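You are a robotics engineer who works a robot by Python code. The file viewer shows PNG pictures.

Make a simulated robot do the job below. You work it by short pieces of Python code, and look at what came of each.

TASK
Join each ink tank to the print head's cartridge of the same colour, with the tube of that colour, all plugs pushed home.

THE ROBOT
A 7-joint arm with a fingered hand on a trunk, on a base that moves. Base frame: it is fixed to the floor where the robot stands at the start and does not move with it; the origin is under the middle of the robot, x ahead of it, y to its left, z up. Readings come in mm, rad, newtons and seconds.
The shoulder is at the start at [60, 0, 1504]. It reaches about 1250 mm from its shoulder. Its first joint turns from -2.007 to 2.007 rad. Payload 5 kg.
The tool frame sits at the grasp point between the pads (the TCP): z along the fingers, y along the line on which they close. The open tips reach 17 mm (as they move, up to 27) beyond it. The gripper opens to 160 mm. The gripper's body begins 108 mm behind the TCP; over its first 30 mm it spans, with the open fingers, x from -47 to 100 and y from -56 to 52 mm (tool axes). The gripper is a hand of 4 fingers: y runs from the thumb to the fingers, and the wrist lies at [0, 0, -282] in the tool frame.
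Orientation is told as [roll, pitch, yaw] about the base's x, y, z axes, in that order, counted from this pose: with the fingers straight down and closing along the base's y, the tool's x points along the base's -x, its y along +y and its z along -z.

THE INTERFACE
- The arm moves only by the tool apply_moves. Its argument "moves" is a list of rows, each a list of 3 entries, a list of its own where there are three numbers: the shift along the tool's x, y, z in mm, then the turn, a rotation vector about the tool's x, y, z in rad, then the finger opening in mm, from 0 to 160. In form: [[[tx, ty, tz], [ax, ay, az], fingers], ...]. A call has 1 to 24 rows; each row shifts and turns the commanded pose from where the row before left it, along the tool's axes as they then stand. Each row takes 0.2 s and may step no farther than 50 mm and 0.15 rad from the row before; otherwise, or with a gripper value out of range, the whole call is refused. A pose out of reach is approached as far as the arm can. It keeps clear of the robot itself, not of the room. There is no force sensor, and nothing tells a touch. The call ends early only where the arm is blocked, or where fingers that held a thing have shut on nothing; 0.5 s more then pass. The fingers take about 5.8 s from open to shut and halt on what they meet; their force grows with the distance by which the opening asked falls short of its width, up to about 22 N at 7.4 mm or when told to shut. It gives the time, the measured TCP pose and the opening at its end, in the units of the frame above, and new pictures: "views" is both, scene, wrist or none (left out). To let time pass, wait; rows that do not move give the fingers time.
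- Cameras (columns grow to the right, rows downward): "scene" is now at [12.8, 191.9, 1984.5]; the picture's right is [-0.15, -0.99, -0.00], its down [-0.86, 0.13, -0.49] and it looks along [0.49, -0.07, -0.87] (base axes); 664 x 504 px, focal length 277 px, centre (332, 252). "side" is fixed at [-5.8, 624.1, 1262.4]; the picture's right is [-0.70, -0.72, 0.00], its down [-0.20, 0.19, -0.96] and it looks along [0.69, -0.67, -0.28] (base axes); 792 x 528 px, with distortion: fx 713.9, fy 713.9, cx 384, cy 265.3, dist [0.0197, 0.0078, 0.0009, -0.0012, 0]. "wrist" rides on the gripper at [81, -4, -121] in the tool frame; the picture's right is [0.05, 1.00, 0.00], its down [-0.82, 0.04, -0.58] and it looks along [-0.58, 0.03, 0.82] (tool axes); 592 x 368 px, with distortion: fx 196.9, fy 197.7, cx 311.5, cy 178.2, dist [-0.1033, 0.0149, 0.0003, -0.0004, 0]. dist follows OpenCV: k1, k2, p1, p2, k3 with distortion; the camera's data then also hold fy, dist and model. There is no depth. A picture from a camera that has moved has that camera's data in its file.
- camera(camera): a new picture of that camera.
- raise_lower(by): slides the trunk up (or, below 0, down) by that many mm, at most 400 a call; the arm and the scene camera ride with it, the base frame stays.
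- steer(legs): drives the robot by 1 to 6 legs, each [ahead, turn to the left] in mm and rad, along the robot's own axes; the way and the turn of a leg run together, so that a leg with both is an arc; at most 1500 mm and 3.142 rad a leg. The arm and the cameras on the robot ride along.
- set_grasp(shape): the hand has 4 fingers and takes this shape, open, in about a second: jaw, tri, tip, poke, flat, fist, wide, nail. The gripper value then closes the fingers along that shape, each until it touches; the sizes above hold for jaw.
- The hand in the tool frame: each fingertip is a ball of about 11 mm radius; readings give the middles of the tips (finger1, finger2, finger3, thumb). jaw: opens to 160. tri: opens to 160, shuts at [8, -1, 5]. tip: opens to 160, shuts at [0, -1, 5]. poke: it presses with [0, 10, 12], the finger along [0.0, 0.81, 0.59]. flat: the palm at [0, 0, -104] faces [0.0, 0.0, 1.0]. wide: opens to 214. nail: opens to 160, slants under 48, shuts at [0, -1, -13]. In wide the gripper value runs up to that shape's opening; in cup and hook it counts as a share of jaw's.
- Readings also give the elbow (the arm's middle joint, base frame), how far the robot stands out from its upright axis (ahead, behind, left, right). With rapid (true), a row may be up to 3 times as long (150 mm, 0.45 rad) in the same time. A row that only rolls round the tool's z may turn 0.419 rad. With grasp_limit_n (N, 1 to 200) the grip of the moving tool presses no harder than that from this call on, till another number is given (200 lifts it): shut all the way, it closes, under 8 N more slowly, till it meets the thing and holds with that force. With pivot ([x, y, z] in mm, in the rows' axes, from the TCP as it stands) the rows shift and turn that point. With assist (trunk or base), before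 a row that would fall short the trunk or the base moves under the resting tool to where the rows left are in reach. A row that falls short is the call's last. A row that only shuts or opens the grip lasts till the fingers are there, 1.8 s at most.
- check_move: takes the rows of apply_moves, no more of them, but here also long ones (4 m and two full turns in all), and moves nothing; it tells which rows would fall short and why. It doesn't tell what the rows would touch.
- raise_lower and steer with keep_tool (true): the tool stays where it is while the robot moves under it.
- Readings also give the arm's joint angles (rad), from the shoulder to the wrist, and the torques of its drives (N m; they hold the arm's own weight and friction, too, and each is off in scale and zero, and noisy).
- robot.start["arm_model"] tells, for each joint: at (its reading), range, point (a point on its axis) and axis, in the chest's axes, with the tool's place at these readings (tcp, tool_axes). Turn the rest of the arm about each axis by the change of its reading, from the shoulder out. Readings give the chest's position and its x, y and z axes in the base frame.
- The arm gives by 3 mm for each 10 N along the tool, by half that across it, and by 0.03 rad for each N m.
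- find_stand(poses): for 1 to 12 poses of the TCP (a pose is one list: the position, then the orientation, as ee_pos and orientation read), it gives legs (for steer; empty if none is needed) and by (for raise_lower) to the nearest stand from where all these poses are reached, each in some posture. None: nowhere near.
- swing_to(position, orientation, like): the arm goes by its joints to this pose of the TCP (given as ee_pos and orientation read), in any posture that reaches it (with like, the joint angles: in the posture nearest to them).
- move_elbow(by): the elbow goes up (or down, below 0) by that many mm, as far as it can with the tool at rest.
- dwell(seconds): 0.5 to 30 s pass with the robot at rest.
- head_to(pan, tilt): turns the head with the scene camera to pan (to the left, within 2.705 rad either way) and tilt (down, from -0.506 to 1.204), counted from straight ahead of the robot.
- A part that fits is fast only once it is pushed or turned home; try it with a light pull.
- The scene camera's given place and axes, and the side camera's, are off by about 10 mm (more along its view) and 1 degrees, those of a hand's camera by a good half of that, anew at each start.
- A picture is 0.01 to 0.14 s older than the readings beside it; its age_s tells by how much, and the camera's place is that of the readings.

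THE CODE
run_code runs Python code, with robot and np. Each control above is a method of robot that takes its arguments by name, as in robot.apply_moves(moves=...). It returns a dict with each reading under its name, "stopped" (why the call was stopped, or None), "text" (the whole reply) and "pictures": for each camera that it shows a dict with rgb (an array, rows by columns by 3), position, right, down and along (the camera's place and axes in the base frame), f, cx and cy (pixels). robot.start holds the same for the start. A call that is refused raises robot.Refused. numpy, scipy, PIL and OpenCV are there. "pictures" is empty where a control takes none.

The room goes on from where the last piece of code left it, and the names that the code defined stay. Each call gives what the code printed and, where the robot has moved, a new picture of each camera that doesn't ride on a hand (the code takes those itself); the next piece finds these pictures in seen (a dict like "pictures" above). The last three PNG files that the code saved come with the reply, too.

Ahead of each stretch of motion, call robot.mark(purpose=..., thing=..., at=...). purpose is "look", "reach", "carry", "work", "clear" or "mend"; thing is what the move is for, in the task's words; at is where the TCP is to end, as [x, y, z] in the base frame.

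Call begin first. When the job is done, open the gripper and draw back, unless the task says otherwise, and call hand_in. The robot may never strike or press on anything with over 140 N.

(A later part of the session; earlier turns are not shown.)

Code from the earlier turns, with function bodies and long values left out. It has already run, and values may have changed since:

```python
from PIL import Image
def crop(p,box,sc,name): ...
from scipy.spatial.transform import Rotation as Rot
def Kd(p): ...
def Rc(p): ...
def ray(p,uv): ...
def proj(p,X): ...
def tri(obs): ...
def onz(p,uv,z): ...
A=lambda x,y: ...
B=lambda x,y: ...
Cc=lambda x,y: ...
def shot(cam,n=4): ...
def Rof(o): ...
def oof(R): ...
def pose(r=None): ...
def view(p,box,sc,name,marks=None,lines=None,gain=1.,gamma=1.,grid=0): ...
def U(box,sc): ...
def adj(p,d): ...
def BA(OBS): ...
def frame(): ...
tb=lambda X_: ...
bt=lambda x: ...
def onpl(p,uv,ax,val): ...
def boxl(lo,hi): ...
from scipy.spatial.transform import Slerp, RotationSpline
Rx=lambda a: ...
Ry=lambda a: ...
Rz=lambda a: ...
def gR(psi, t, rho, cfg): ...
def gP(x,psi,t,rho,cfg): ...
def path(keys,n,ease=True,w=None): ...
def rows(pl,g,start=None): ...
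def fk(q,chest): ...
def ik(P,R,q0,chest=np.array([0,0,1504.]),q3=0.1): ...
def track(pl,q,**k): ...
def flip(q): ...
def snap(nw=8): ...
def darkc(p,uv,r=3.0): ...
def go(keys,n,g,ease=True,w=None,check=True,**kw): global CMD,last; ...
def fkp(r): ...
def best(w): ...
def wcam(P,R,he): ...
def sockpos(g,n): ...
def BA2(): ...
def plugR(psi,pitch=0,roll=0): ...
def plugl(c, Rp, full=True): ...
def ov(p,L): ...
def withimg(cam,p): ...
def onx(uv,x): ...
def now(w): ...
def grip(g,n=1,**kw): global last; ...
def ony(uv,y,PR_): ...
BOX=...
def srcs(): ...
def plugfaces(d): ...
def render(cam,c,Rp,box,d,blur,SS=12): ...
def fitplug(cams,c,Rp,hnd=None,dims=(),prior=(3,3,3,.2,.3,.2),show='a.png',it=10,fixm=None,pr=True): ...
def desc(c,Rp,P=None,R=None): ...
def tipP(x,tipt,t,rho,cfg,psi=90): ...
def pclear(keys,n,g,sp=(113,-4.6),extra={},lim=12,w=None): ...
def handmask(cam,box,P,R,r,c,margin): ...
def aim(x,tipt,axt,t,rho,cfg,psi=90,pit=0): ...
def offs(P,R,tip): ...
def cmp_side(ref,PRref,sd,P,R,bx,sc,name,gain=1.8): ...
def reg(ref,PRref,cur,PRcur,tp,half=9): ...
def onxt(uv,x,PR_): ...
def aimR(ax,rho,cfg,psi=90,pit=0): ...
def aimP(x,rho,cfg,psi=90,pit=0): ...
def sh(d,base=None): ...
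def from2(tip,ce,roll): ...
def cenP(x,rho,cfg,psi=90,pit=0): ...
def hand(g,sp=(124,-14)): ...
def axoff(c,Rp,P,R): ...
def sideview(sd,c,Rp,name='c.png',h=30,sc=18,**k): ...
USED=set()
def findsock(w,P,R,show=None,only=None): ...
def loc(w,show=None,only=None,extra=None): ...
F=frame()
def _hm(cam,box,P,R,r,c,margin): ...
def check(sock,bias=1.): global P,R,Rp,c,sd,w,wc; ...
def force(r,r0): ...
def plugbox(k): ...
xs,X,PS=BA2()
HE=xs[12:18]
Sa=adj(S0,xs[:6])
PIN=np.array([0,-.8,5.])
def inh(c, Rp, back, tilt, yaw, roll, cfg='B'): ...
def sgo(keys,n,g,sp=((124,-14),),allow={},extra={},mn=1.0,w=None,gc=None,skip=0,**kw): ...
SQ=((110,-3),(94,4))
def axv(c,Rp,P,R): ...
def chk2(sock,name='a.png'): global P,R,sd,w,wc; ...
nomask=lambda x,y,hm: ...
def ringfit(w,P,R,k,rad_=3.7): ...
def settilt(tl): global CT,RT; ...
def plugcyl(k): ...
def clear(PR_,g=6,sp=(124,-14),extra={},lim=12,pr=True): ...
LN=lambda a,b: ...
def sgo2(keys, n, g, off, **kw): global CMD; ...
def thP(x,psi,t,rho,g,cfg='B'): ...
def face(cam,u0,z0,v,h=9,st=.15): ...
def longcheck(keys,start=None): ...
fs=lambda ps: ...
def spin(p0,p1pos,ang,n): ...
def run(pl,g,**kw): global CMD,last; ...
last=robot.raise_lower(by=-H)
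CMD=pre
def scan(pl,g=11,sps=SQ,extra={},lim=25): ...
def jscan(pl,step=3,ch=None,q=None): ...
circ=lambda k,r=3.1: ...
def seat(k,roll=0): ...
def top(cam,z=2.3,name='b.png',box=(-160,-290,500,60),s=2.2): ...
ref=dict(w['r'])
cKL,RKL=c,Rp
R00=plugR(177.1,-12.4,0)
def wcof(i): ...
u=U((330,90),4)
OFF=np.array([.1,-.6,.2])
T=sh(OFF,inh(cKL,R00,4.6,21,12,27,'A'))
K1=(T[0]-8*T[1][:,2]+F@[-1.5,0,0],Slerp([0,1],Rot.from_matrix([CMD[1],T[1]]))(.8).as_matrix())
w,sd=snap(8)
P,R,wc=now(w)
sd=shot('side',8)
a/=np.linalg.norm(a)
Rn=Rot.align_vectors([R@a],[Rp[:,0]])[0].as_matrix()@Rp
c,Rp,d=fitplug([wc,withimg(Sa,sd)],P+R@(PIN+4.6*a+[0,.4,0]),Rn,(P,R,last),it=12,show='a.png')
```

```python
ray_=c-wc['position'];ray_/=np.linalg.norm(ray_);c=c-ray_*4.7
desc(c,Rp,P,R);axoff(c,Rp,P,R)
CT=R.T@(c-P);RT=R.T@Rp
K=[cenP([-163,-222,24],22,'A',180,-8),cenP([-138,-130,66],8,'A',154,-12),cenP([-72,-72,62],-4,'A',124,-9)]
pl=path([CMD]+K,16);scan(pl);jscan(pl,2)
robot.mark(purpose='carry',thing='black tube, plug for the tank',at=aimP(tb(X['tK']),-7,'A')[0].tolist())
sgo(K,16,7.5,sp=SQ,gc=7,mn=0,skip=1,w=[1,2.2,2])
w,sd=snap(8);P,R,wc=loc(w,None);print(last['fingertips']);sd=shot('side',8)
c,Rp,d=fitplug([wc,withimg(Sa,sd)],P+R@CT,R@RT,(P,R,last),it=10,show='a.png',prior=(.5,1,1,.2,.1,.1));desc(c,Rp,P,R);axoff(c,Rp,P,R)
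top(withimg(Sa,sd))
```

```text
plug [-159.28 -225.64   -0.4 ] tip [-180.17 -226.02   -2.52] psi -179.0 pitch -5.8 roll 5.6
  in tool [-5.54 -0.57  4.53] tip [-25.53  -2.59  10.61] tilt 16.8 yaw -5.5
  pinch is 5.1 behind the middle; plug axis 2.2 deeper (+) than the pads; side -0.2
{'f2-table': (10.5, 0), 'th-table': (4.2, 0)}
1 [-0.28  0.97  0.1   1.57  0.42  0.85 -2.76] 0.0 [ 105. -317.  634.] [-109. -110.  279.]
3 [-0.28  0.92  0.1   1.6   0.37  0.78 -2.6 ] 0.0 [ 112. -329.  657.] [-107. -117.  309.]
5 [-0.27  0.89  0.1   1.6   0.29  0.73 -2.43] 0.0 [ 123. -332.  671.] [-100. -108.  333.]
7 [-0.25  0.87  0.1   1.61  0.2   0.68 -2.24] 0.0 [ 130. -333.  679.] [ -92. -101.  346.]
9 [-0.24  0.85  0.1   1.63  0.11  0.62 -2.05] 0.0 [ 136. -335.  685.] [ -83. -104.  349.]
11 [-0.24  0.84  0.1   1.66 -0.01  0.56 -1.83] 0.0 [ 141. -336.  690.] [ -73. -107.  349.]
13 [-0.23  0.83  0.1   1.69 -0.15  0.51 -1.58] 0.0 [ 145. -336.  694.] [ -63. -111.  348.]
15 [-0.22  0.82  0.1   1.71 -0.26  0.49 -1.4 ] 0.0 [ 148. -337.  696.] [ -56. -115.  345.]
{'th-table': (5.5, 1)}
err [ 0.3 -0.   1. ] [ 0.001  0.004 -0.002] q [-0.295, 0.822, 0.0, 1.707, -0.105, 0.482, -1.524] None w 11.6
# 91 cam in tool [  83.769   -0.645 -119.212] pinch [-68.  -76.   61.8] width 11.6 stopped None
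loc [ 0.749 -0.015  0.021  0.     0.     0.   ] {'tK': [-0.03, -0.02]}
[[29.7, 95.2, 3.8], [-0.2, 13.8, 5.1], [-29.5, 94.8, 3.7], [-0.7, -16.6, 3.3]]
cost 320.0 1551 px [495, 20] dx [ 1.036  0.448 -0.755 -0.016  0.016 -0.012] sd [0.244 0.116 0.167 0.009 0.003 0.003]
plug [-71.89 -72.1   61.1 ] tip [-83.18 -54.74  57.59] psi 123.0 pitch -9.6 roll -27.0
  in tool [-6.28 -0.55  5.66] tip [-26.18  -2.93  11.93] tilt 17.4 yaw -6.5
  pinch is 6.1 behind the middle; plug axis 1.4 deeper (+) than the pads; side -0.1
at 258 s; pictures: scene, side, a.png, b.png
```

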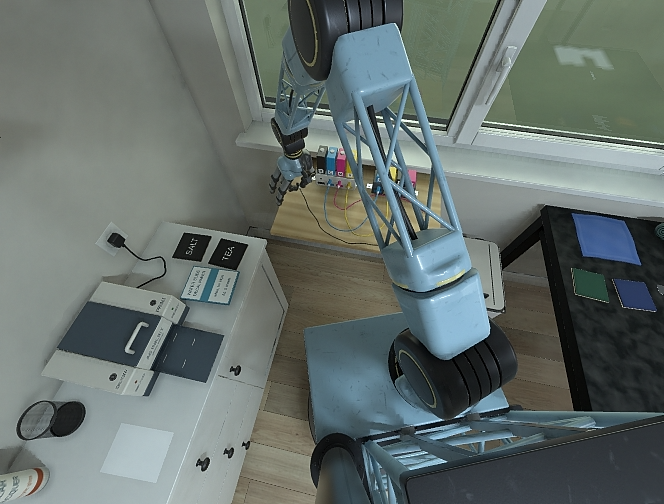

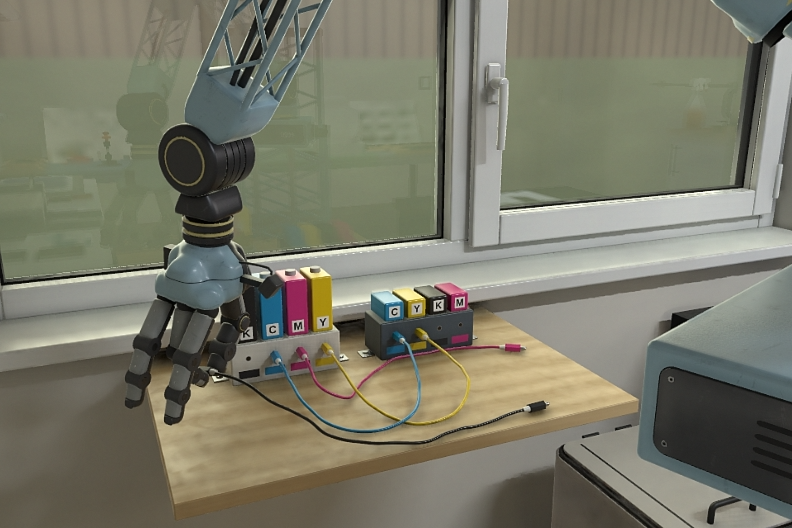

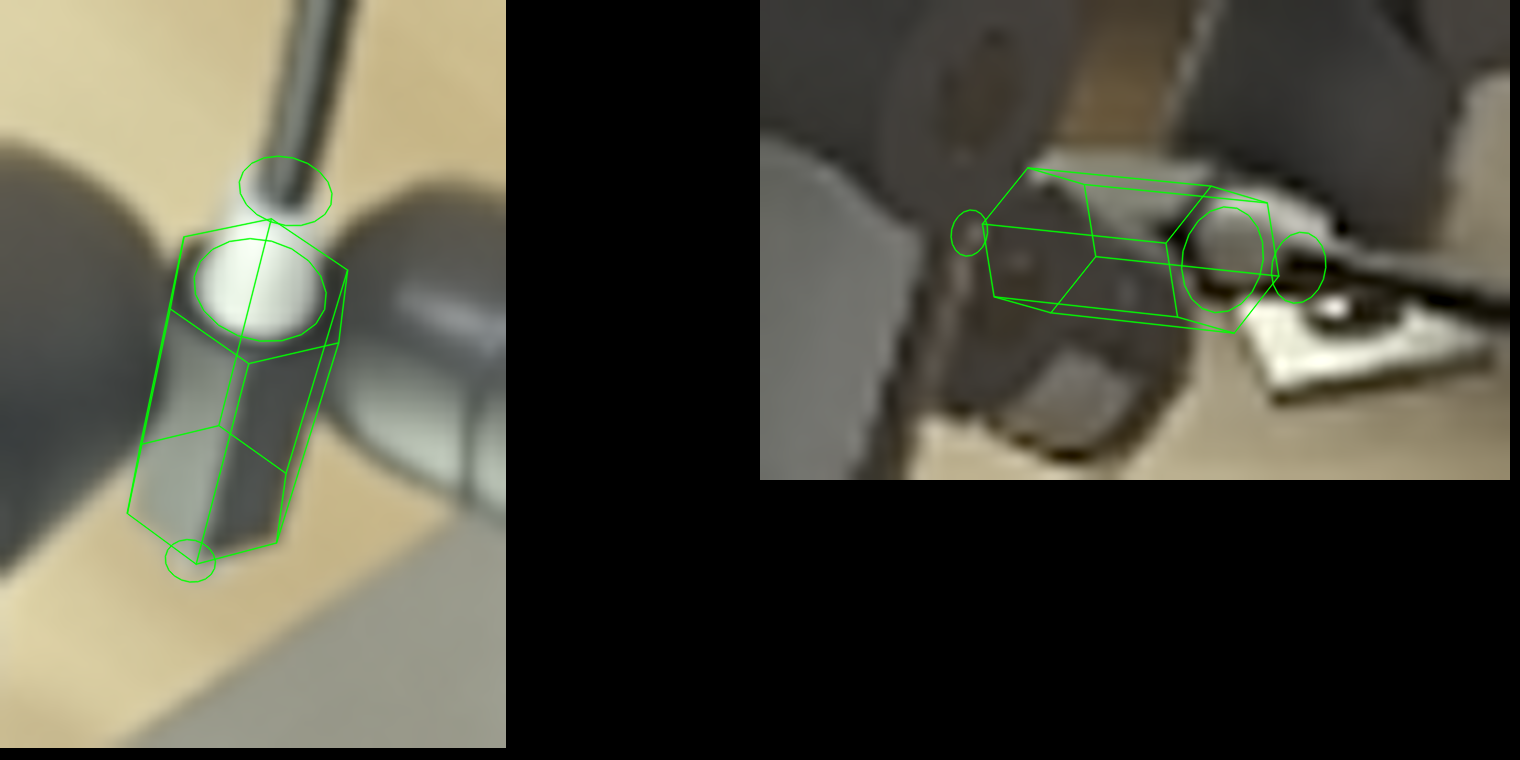

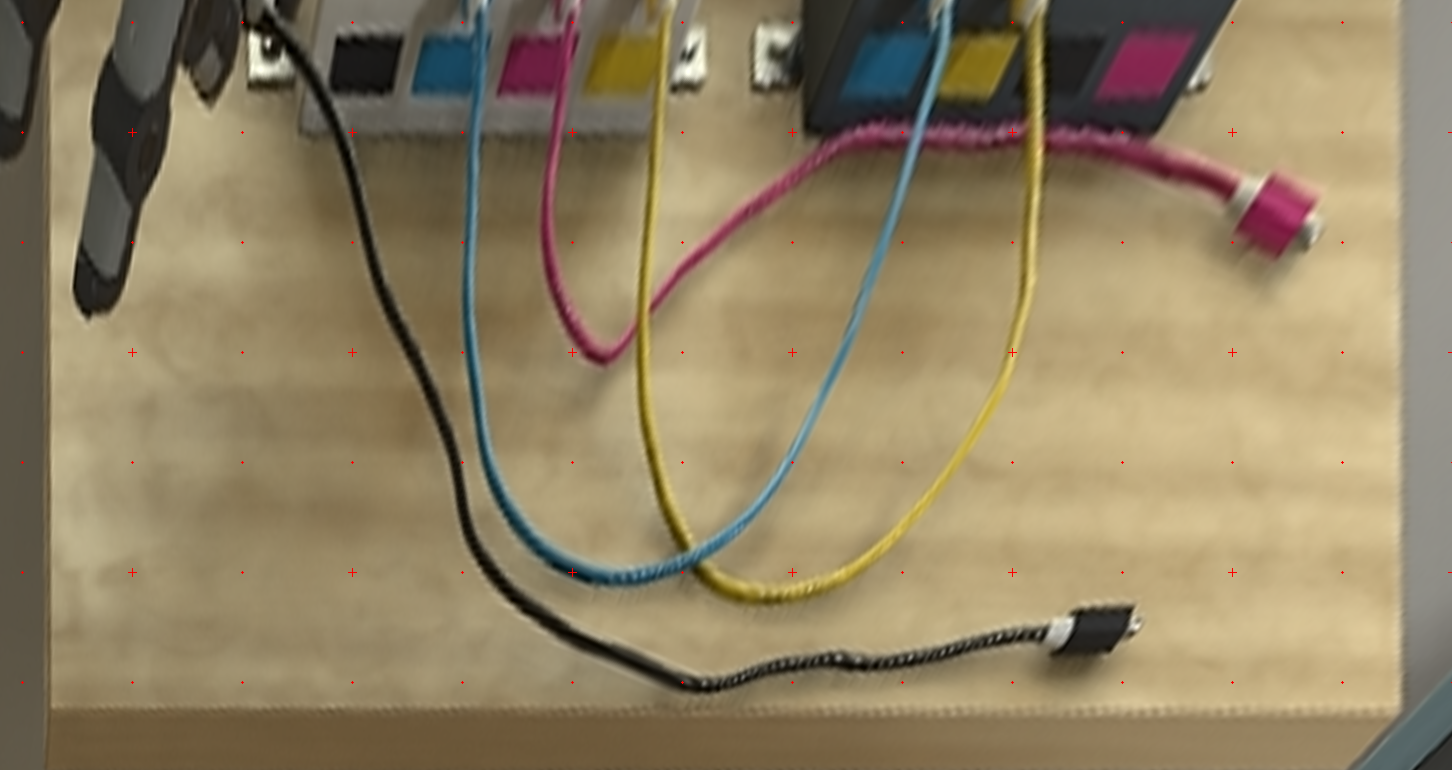

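```python
CT=(CT+R.T@(c-P))/2;RT=R.T@Rp;S=tb(X['tK']);print(S)
for rho in(-3,-5,-7):clear(aimP(S+[0,10,0],rho,'A'),6,SQ[1])
OFF=offs(P,R,CT+21*RT[:,0]);print(OFF)
K=[aimP(S+[-22,-22,5]+OFF,-6,'A',99,-2),aimP(S+[0,-10,0]+OFF,-6,'A')]
jscan(path([CMD]+K,11))
sgo(K,11,3.5,sp=SQ,gc=7,mn=2,w=[2.2,1])
w,sd=snap(10);P,R,wc=loc(w,'c.png');print(last['fingertips']);sd=shot('side',8)
print('unmoved',tb(P+R@(CT+21*RT[:,0]))-S)
c,Rp,d=fitplug([wc,withimg(Sa,sd)],P+R@CT,R@RT,(P,R,last),it=10,show='a.png',prior=(.2,1,1,.2,.1,.1));desc(c,Rp,P,R);axoff(c,Rp,P,R)
top(withimg(Sa,sd))
```

```text
[-0.063  0.202 39.681]
{'f2-tankbase': 6.8, 'th-tankbase': 2.0, 'th-tanks': 9.9, 'th-plugtC': 0.5}
{'f2-tankbase': 6.8, 'th-tankbase': 2.0, 'th-tanks': 9.8, 'f1-table': 11.1, 'th-plugtC': 1.1}
{'f2-tankbase': 6.8, 'th-tankbase': 2.0, 'th-tanks': 9.6, 'f1-table': 8.0, 'th-plugtC': 1.6}
[-0.635  0.816 -0.081]
2 [-0.21  0.82  0.1   1.74 -0.38  0.44 -1.16] 0.0 [ 152. -335.  697.] [ -44. -120.  337.]
5 [-0.2   0.83  0.1   1.77 -0.57  0.41 -0.82] 0.0 [ 155. -331.  696.] [ -31. -124.  326.]
8 [-0.19  0.84  0.1   1.78 -0.75  0.41 -0.49] 0.0 [ 157. -326.  691.] [ -22. -124.  315.]
10 [-0.18  0.84  0.1   1.78 -0.8   0.42 -0.37] 0.0 [ 158. -323.  688.] [ -19. -121.  311.]
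{'th-plugtC': (5.1, 10), 'f1-table': (9.5, 10)}
err [ 0.2  0.2 -0.8] [ 0.002 -0.     0.002] q [-0.497, 0.874, -0.323, 1.777, 0.016, 0.319, -1.037] None w 10.9
# 92 cam in tool [  83.541   -4.282 -120.392] pinch [  0.6 -35.4  37.2] width 10.9 stopped None
loc [-0.397  0.331  0.547 -0.    -0.    -0.   ] {'tK': [0.02, 0.04]}
[[29.7, 95.2, 3.8], [-0.2, 13.8, 5.1], [-29.5, 94.8, 3.7], [-0.2, -15.9, 2.7]]
unmoved [-0.183 -8.781 -0.55 ]
cost 465.4 1830 px [483, 125] dx [-0.376  0.373  0.662  0.06  -0.005  0.027] sd [0.112 0.075 0.091 0.013 0.004 0.003]
plug [ -0.93 -29.95  39.52] tip [-1.45 -8.96 39.35] psi 91.4 pitch -0.4 roll -25.8
  in tool [-5.76  0.08  4.56] tip [-25.68  -1.73  10.96] tilt 17.7 yaw -4.9
  pinch is 5.3 behind the middle; plug axis 2.3 deeper (+) than the pads; side 0.1
at 260 s; pictures: scene, side, c.png, a.png, b.png
```

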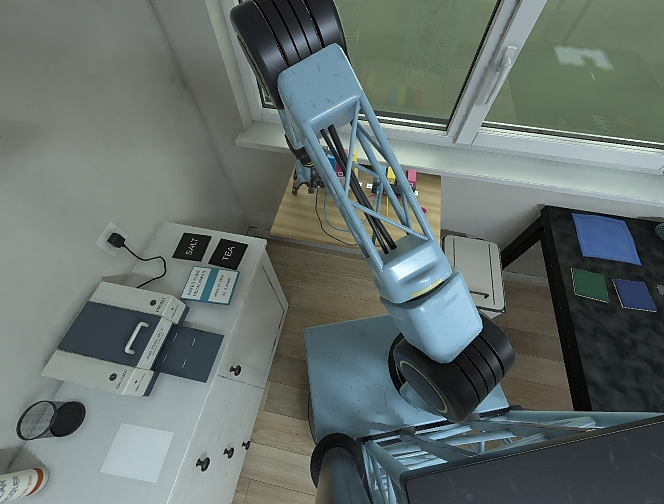

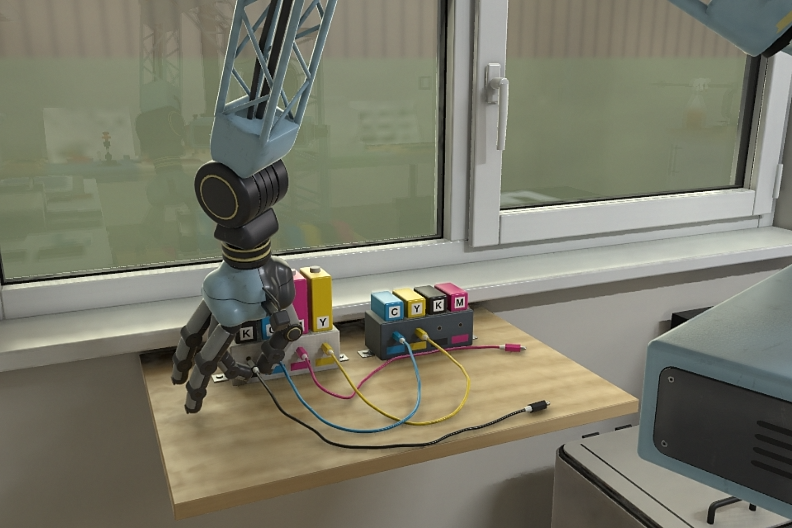

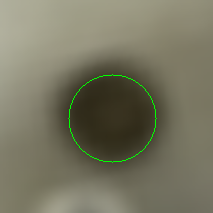

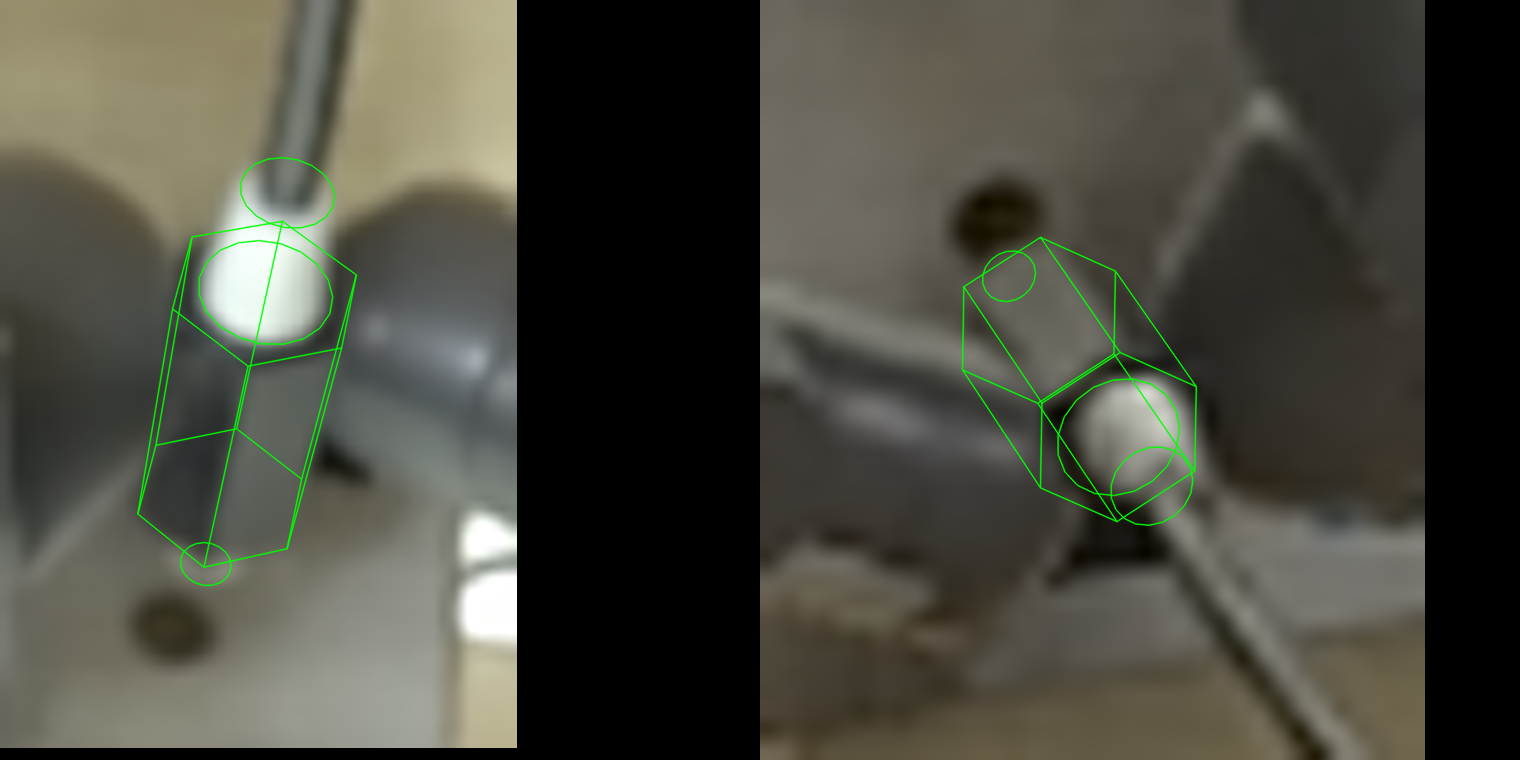

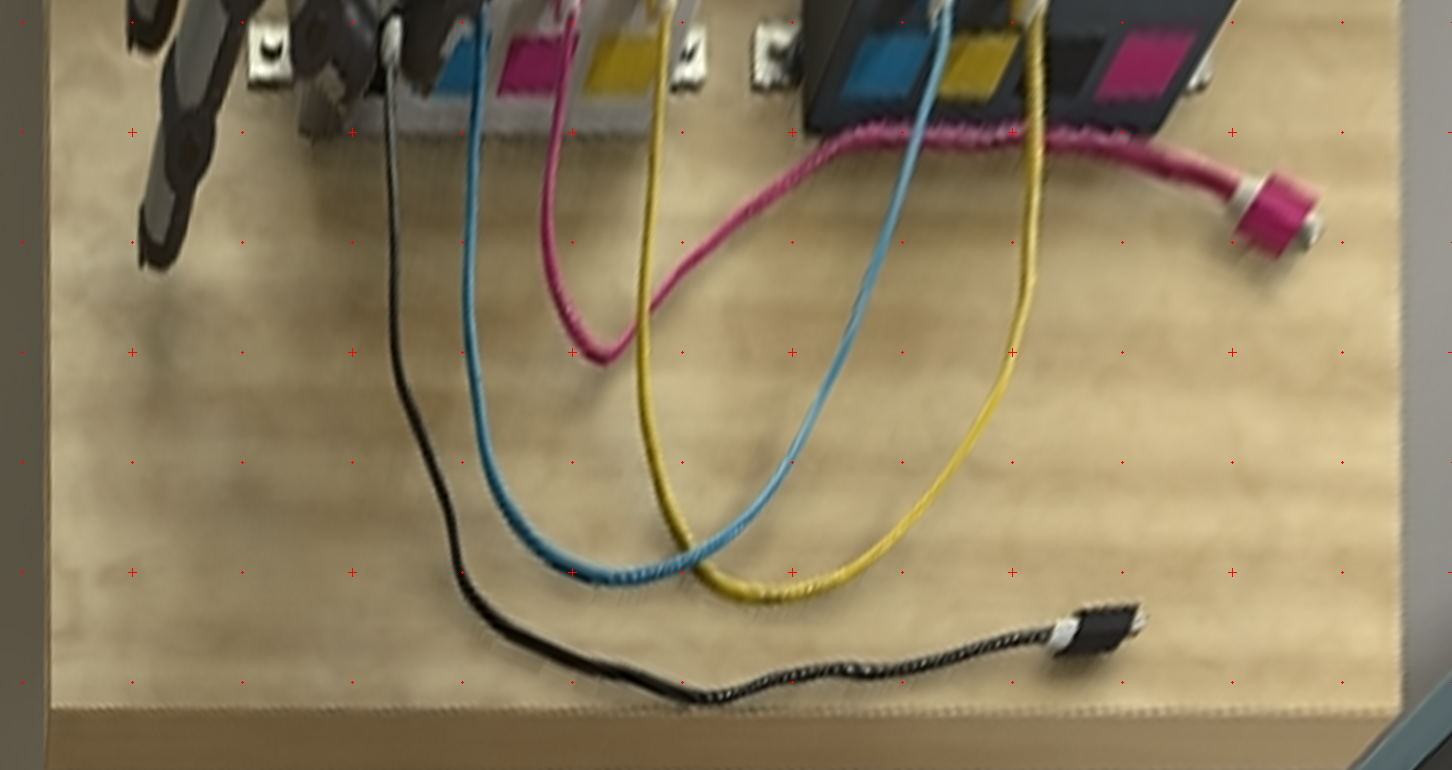

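```python
CT=R.T@(c-P);RT=R.T@Rp;LOFF=(P-best(w)[0])
robot.mark(purpose='work',thing='black tube, plug into the tank',at=sh([1.3,18.5,.2])[0].tolist())
go([sh([1.3,7,0])],3,3.5,ease=False)
def mouth(k):
    global w,sd,P,R,wc,c,Rp,ref
    w,sd=snap(10);P,R=best(w);P=P+LOFF;wc=withimg(wcam(P,R,HE),w);ref=dict(w['r']);sd=shot('side',8)
    c,Rp=P+R@CT,R@RT;print('tip-socket',(tb(c+21*Rp[:,0])-tb(X[k])).round(2))
    q=proj(wc,c+12*Rp[:,0])[0];bx=(q[0]-20,q[1]-24,q[0]+20,q[1]+24)
    a=view(wc,bx,14,None,gamma=.8);b=view(wc,bx,14,None,gamma=.8,lines=ov(wc,plugl(c,Rp)+[circ(k)]))
    q=proj(Sa,c+8*Rp[:,0])[0];bx=(q[0]-12,q[1]-14,q[0]+12,q[1]+14)
    e=view(withimg(Sa,sd),bx,24,None,gamma=.6,lines=ov(Sa,plugl(c,Rp)+[circ(k)]))
    Image.fromarray(np.hstack([a,b,e])).save('a.png')
mouth('tK')
```

```text
err [-1.7  0.5  0.3] [-0.     0.001 -0.003] q [-0.487, 0.88, -0.319, 1.761, 0.012, 0.328, -1.042] None w 10.9
# 93 cam in tool [  82.791   -3.801 -120.39 ] pinch [ -0.1 -28.1  38.3] width 10.9 stopped None
tip-socket [-1.85 -1.9   0.33]
at 261 s; pictures: scene, side, a.png
```

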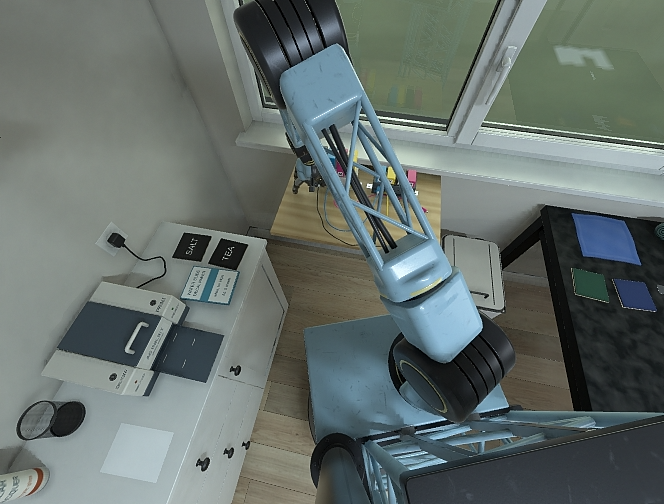

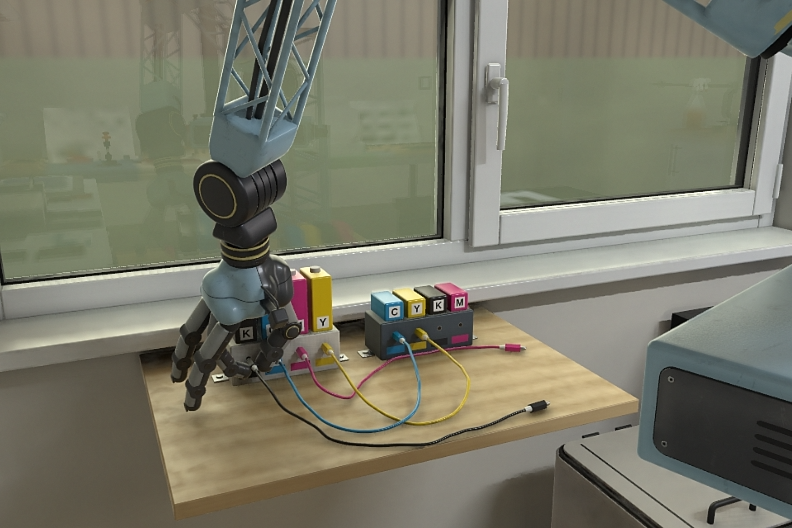

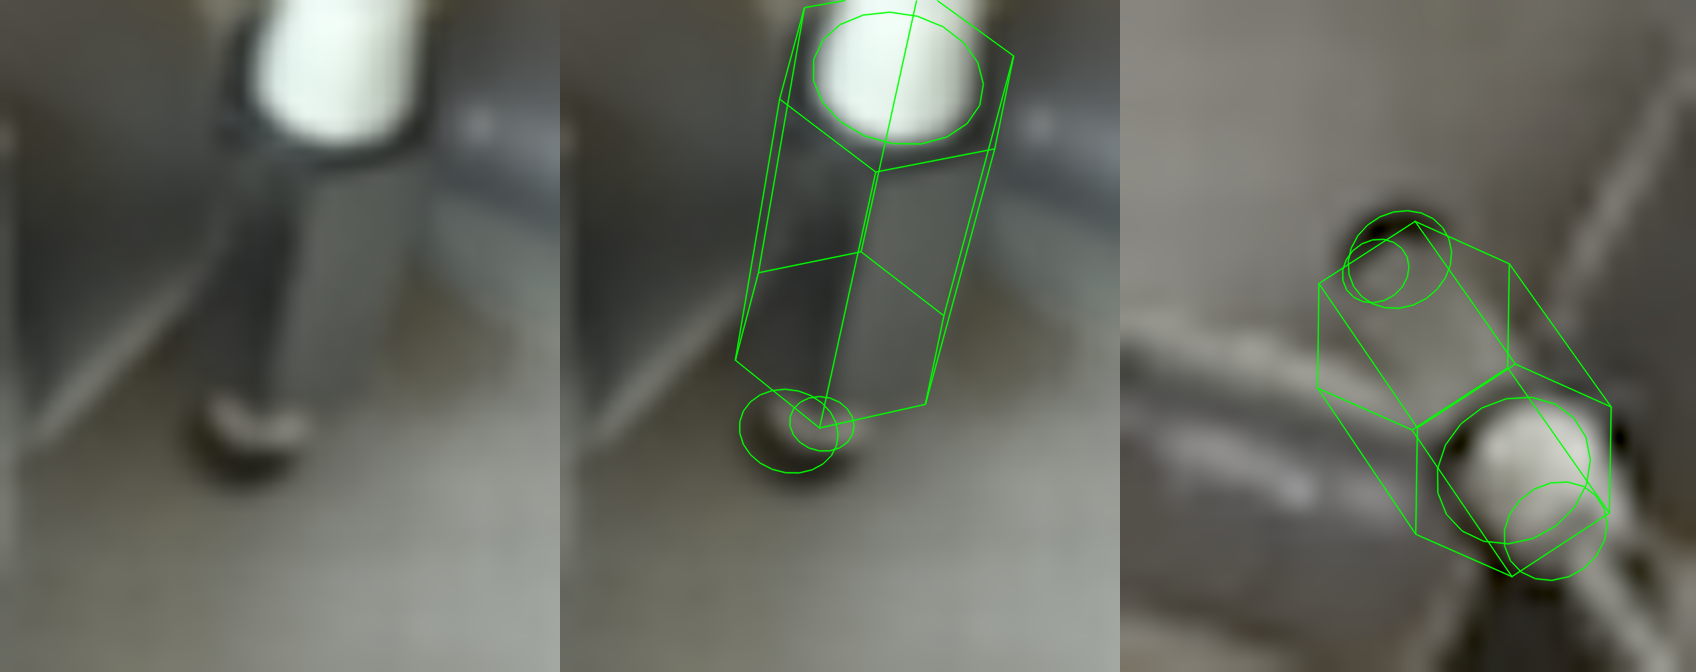

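```python
go([sh([.85,1.2,0]),sh([.85,6.2,0])],5,3.5,w=[1,1.5],ease=False)
chk2('tK')
```

```text
err [-0.6 -0.2 -1.2] [-0.     0.003 -0.003] q [-0.476, 0.881, -0.316, 1.752, 0.01, 0.333, -1.047] None w 10.9
# 94 cam in tool [  82.784   -3.903 -121.817] pinch [  1.9 -22.6  36.8] width 10.9 stopped None
best pinch [  2.7 -22.8  37.8] cmd [  2.5 -22.4  38. ]
[[29.7, 95.2, 3.8], [-0.2, 13.8, 5.1], [-29.5, 94.8, 3.7], [-0.2, -15.9, 2.7]] force [1.8 1.1 2.9]
unmoved: tip-socket [ 0.44  3.24 -0.12]
at 263 s; pictures: scene, side, a.png
```

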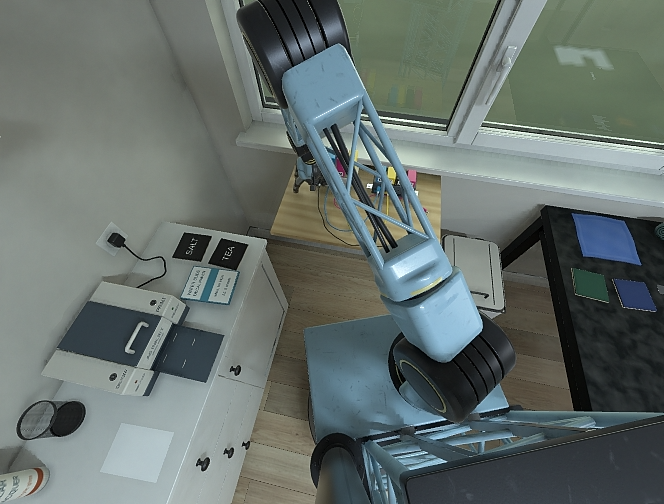

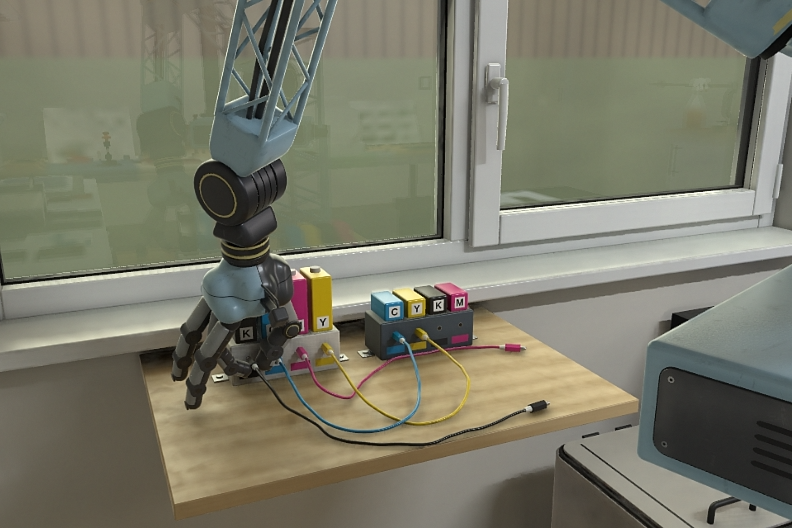

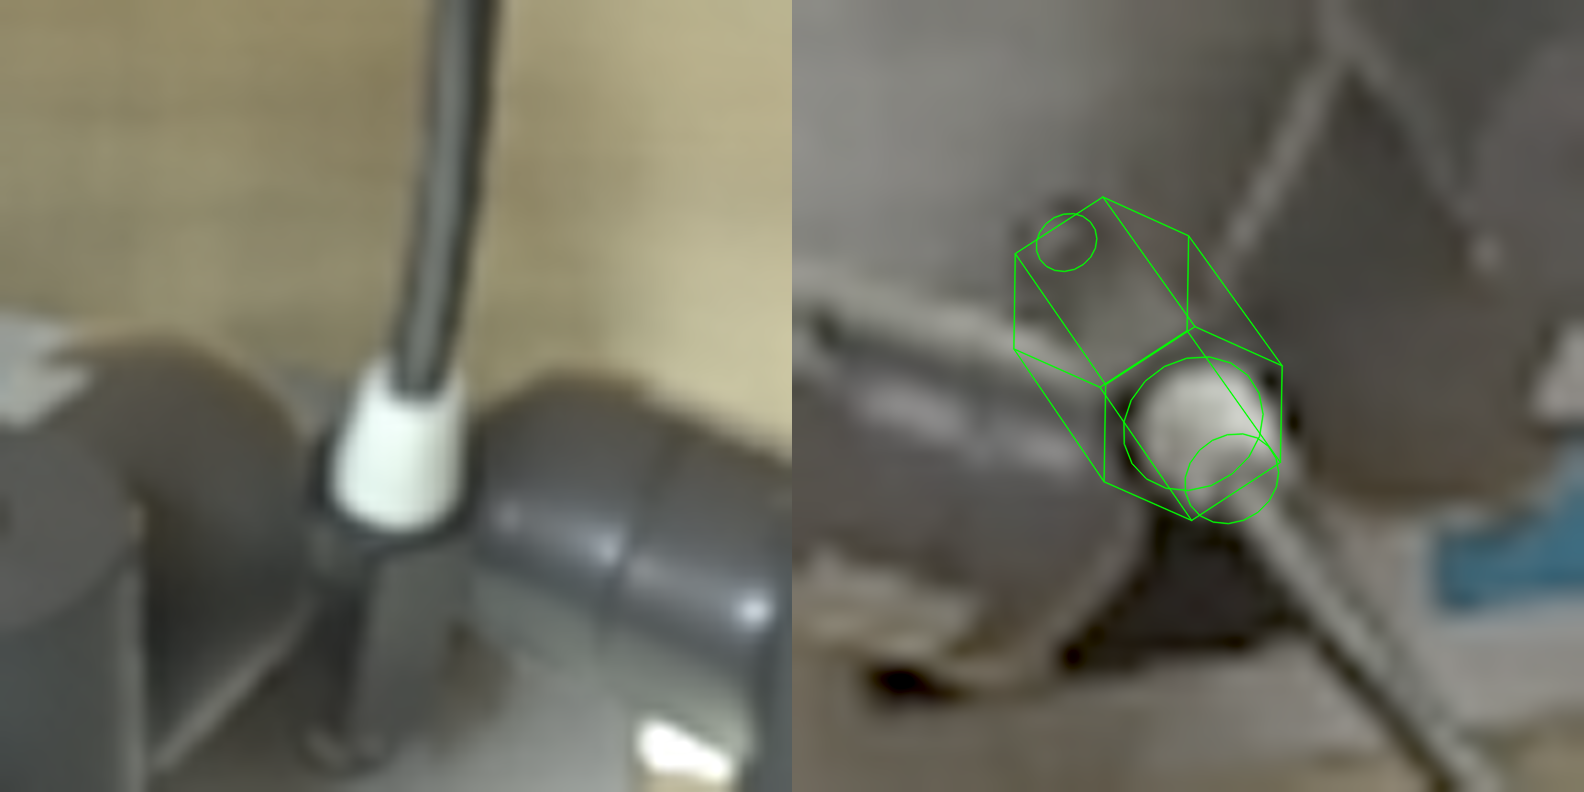

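```python
clear(sh([0,6.2,0],(P,R)),5.8,SQ[1])
go([sh([-.3,10.6,0])],6,0,ease=False)
chk2('tK')
```

```text
{'f2-tankbase': 7.0, 'th-tankbase': 2.1, 'th-tanks': 9.9, 'f1-table': 9.2, 'th-plugtC': -0.2}
err [ 0.3 -2.6 -1.3] [ 0.003  0.004 -0.002] q [-0.463, 0.892, -0.309, 1.728, 0.009, 0.349, -1.052] None w 10.9
# 95 cam in tool [  82.748   -3.874 -122.033] pinch [  2.6 -14.4  36.7] width 10.9 stopped None
best pinch [  2.8 -15.1  37. ] cmd [  2.2 -11.8  38. ]
[[29.7, 95.2, 3.8], [-0.2, 13.8, 5.1], [-29.5, 94.8, 3.7], [-0.2, -15.9, 2.7]] force [0.7 9.6 4.6]
unmoved: tip-socket [ 0.64 10.96 -1.04]
at 264 s; pictures: scene, side, a.png
```

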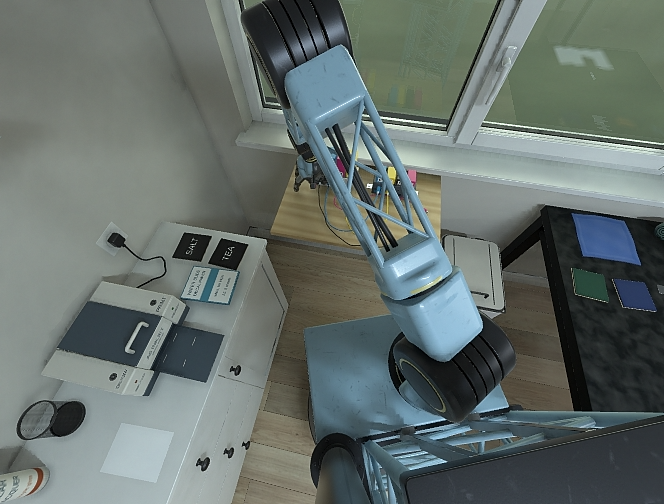

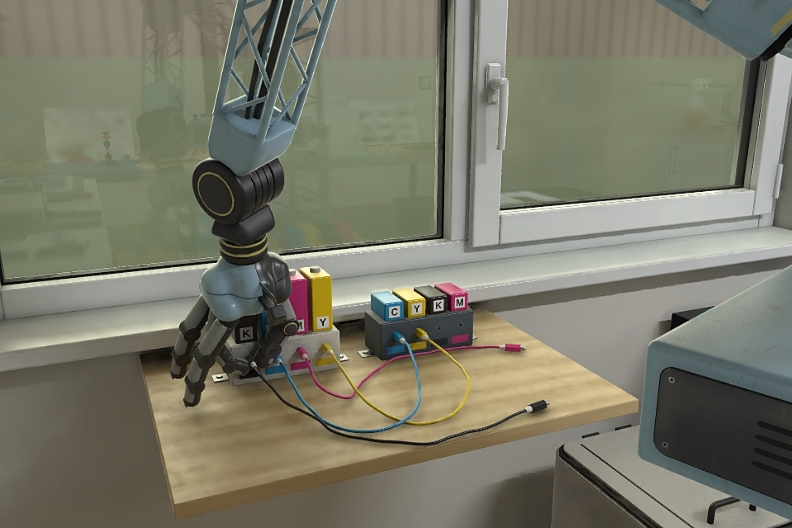

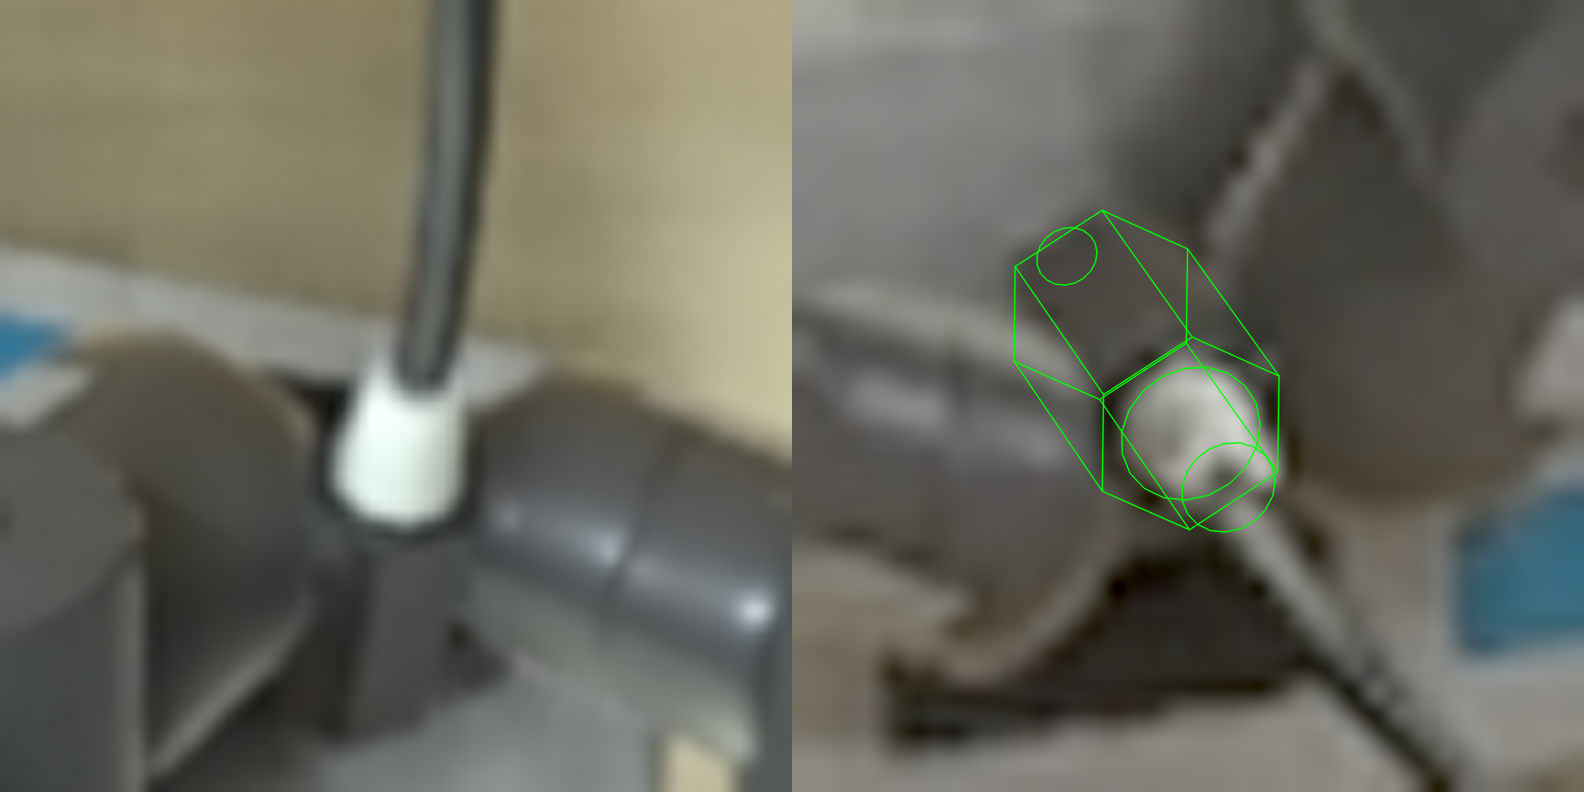

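```python
go([sh([0,-7.2,0])],4,0,ease=False)
chk2('tK');top(withimg(Sa,shot('side',8)))
```

```text
err [-1.   3.6 -0.2] [-0.    -0.001 -0.002] q [-0.469, 0.888, -0.312, 1.737, 0.007, 0.339, -1.047] None w 10.8
# 96 cam in tool [  83.242   -4.332 -121.442] pinch [  1.2 -15.4  37.8] width 10.8 stopped None
best pinch [  1.7 -16.3  37.8] cmd [  2.2 -19.   38. ]
[[29.7, 95.2, 3.8], [-0.2, 13.8, 5.1], [-29.5, 94.8, 3.7], [-0.2, -15.9, 2.7]] force [ 1.1 -3.5  2.6]
unmoved: tip-socket [-0.52  9.71 -0.02]
at 265 s; pictures: scene, side, a.png, b.png
```

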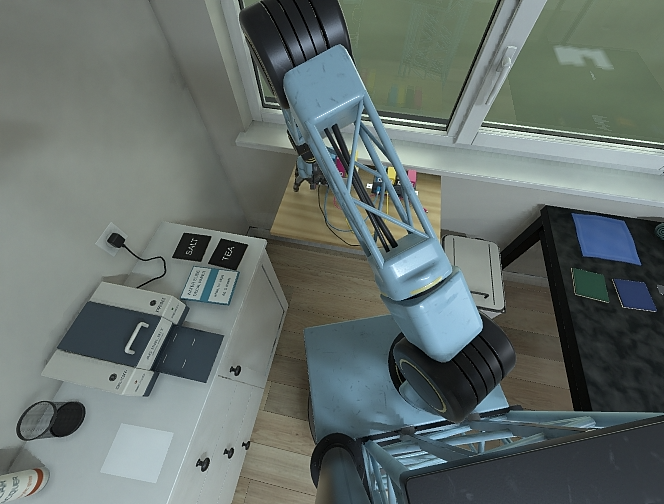

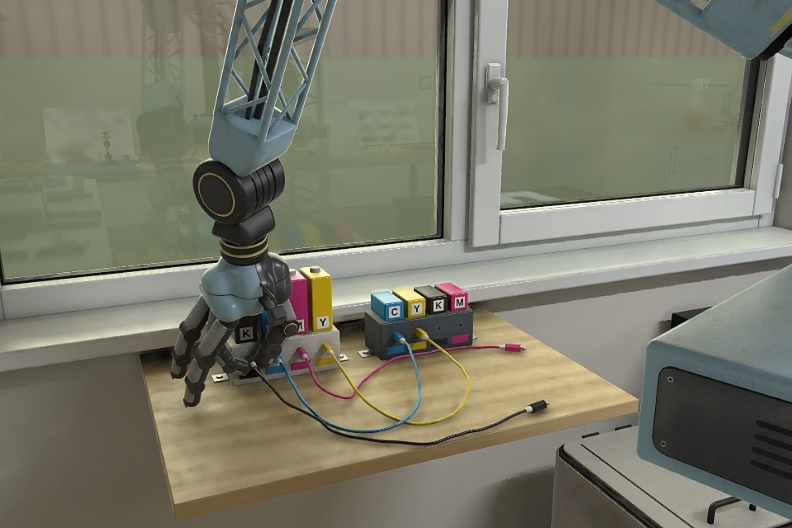

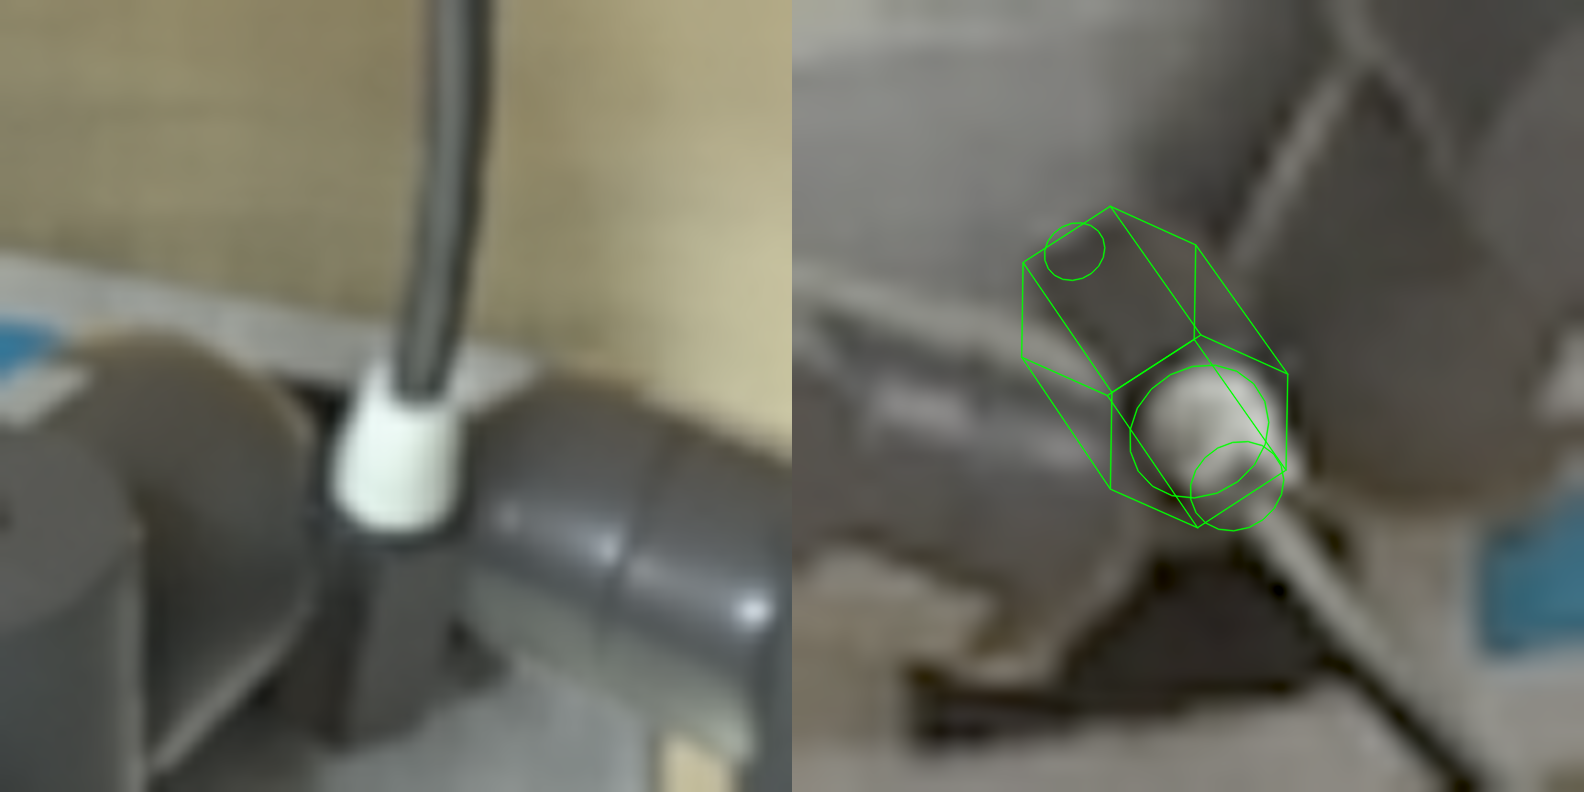

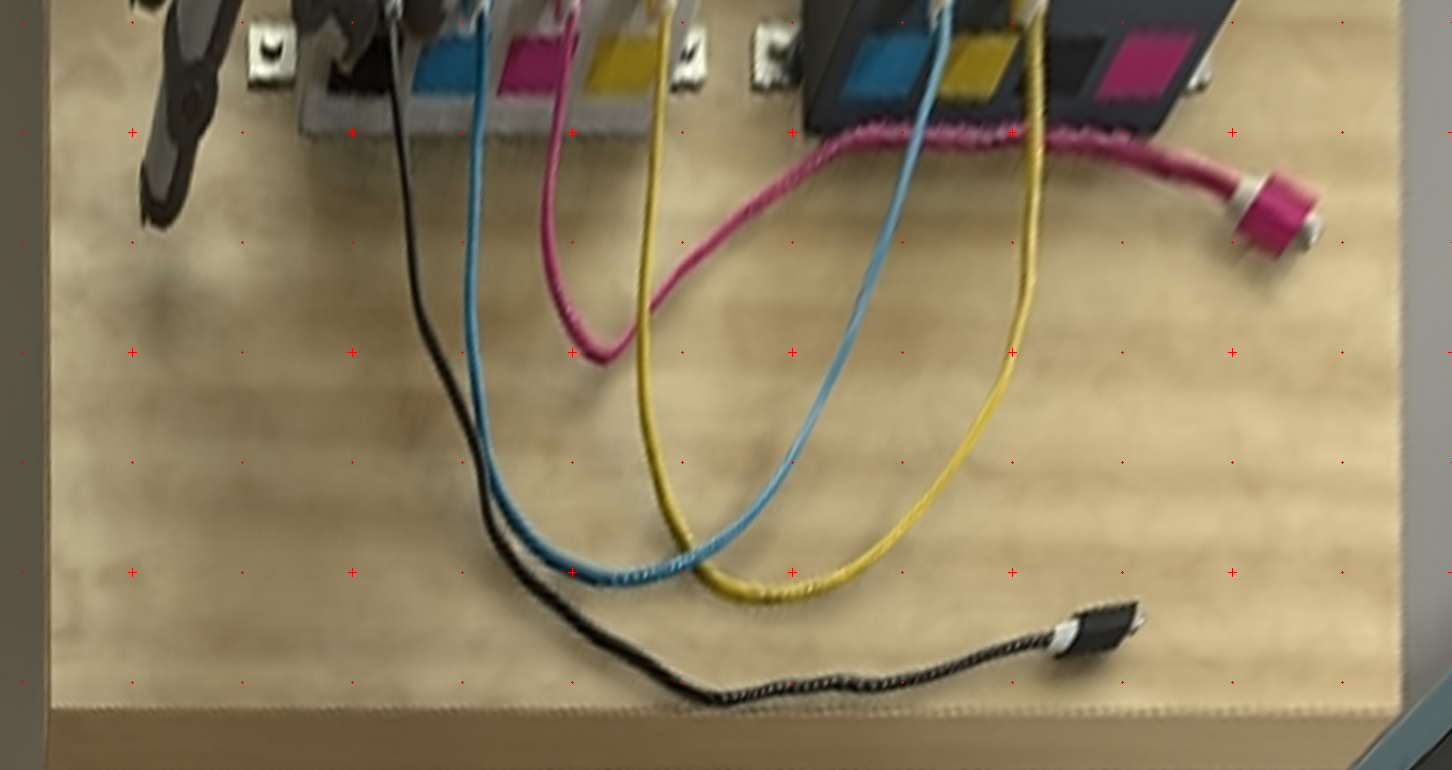

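```python
k0=sh([-1.0,1.8,.3]);k1=sh([-2.2,1.8,1]);k2=(k1[0]-CMD[1][:,2]*42+F@np.array([1,-4,0]),CMD[1])
robot.mark(purpose='clear',thing='black tube, plug in the tank',at=k2[0].tolist())
go([k0],1,13.5,ease=False);print(last['fingertips'])
sgo([k1,k2],6,[13.5,13.5,13.5,13.5,17,20],w=[1,6],mn=-3)
USED.add('tK');plugcyl('tK')
w,sd=snap(8);P,R,wc=now(w);sd=shot('side',8)
view(wc,(200,90,420,260),5,'a.png',gamma=.8,lines=ov(wc,plugl(*seat('tK',-26))+plugl(*seat('tC',-40))));
view(withimg(Sa,sd),(220,310,360,410),8,'b.png',gamma=.7);
cKR,RKR,_=fitplug([withimg(Sa,sd)],bt([337,-232,5.7]),plugR(10,0,0),None,it=14,show='c.png',prior=(4,4,.05,.3,.02,.2));desc(cKR,RKR)
```

```text
err [-0.5  1.4 -0.3] [ 0.002 -0.001 -0.002] q [-0.469, 0.888, -0.312, 1.733, 0.007, 0.344, -1.047] None w 12.8
[[29.7, 95.2, 3.8], [0.6, 15.9, 6.4], [-29.5, 94.8, 3.7], [0.0, -18.2, 3.4]]
{'f2-tankbase': (7.9, 0), 'th-tankbase': (2.2, 0), 'th-tanks': (9.8, 0), 'th-plugtC': (-1.5, 0)}
err [ 0.3 -0.2  0.8] [ 0.002 -0.001 -0.002] q [-0.501, 0.81, -0.328, 1.778, -0.007, 0.377, -1.033] None w 19.7
# 97 cam in tool [  81.49    -4.124 -119.273] pinch [ -1.5 -33.9  79.8] width 19.7 stopped None
best pinch [ -1.8 -33.1  79.4] cmd [ -1.8 -33.7  79. ]
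cost 594.3 1089 px [361] dx [-4.174 -0.409  0.014  0.399  0.001  0.007] sd [0.097 0.081 0.047 0.01  0.004 0.004]
plug [ 332.96 -233.13    5.71] tip [ 353.62 -229.34    5.73] psi 10.4 pitch 0.0 roll 22.9
at 267 s; pictures: scene, side, a.png, b.png, c.png
```

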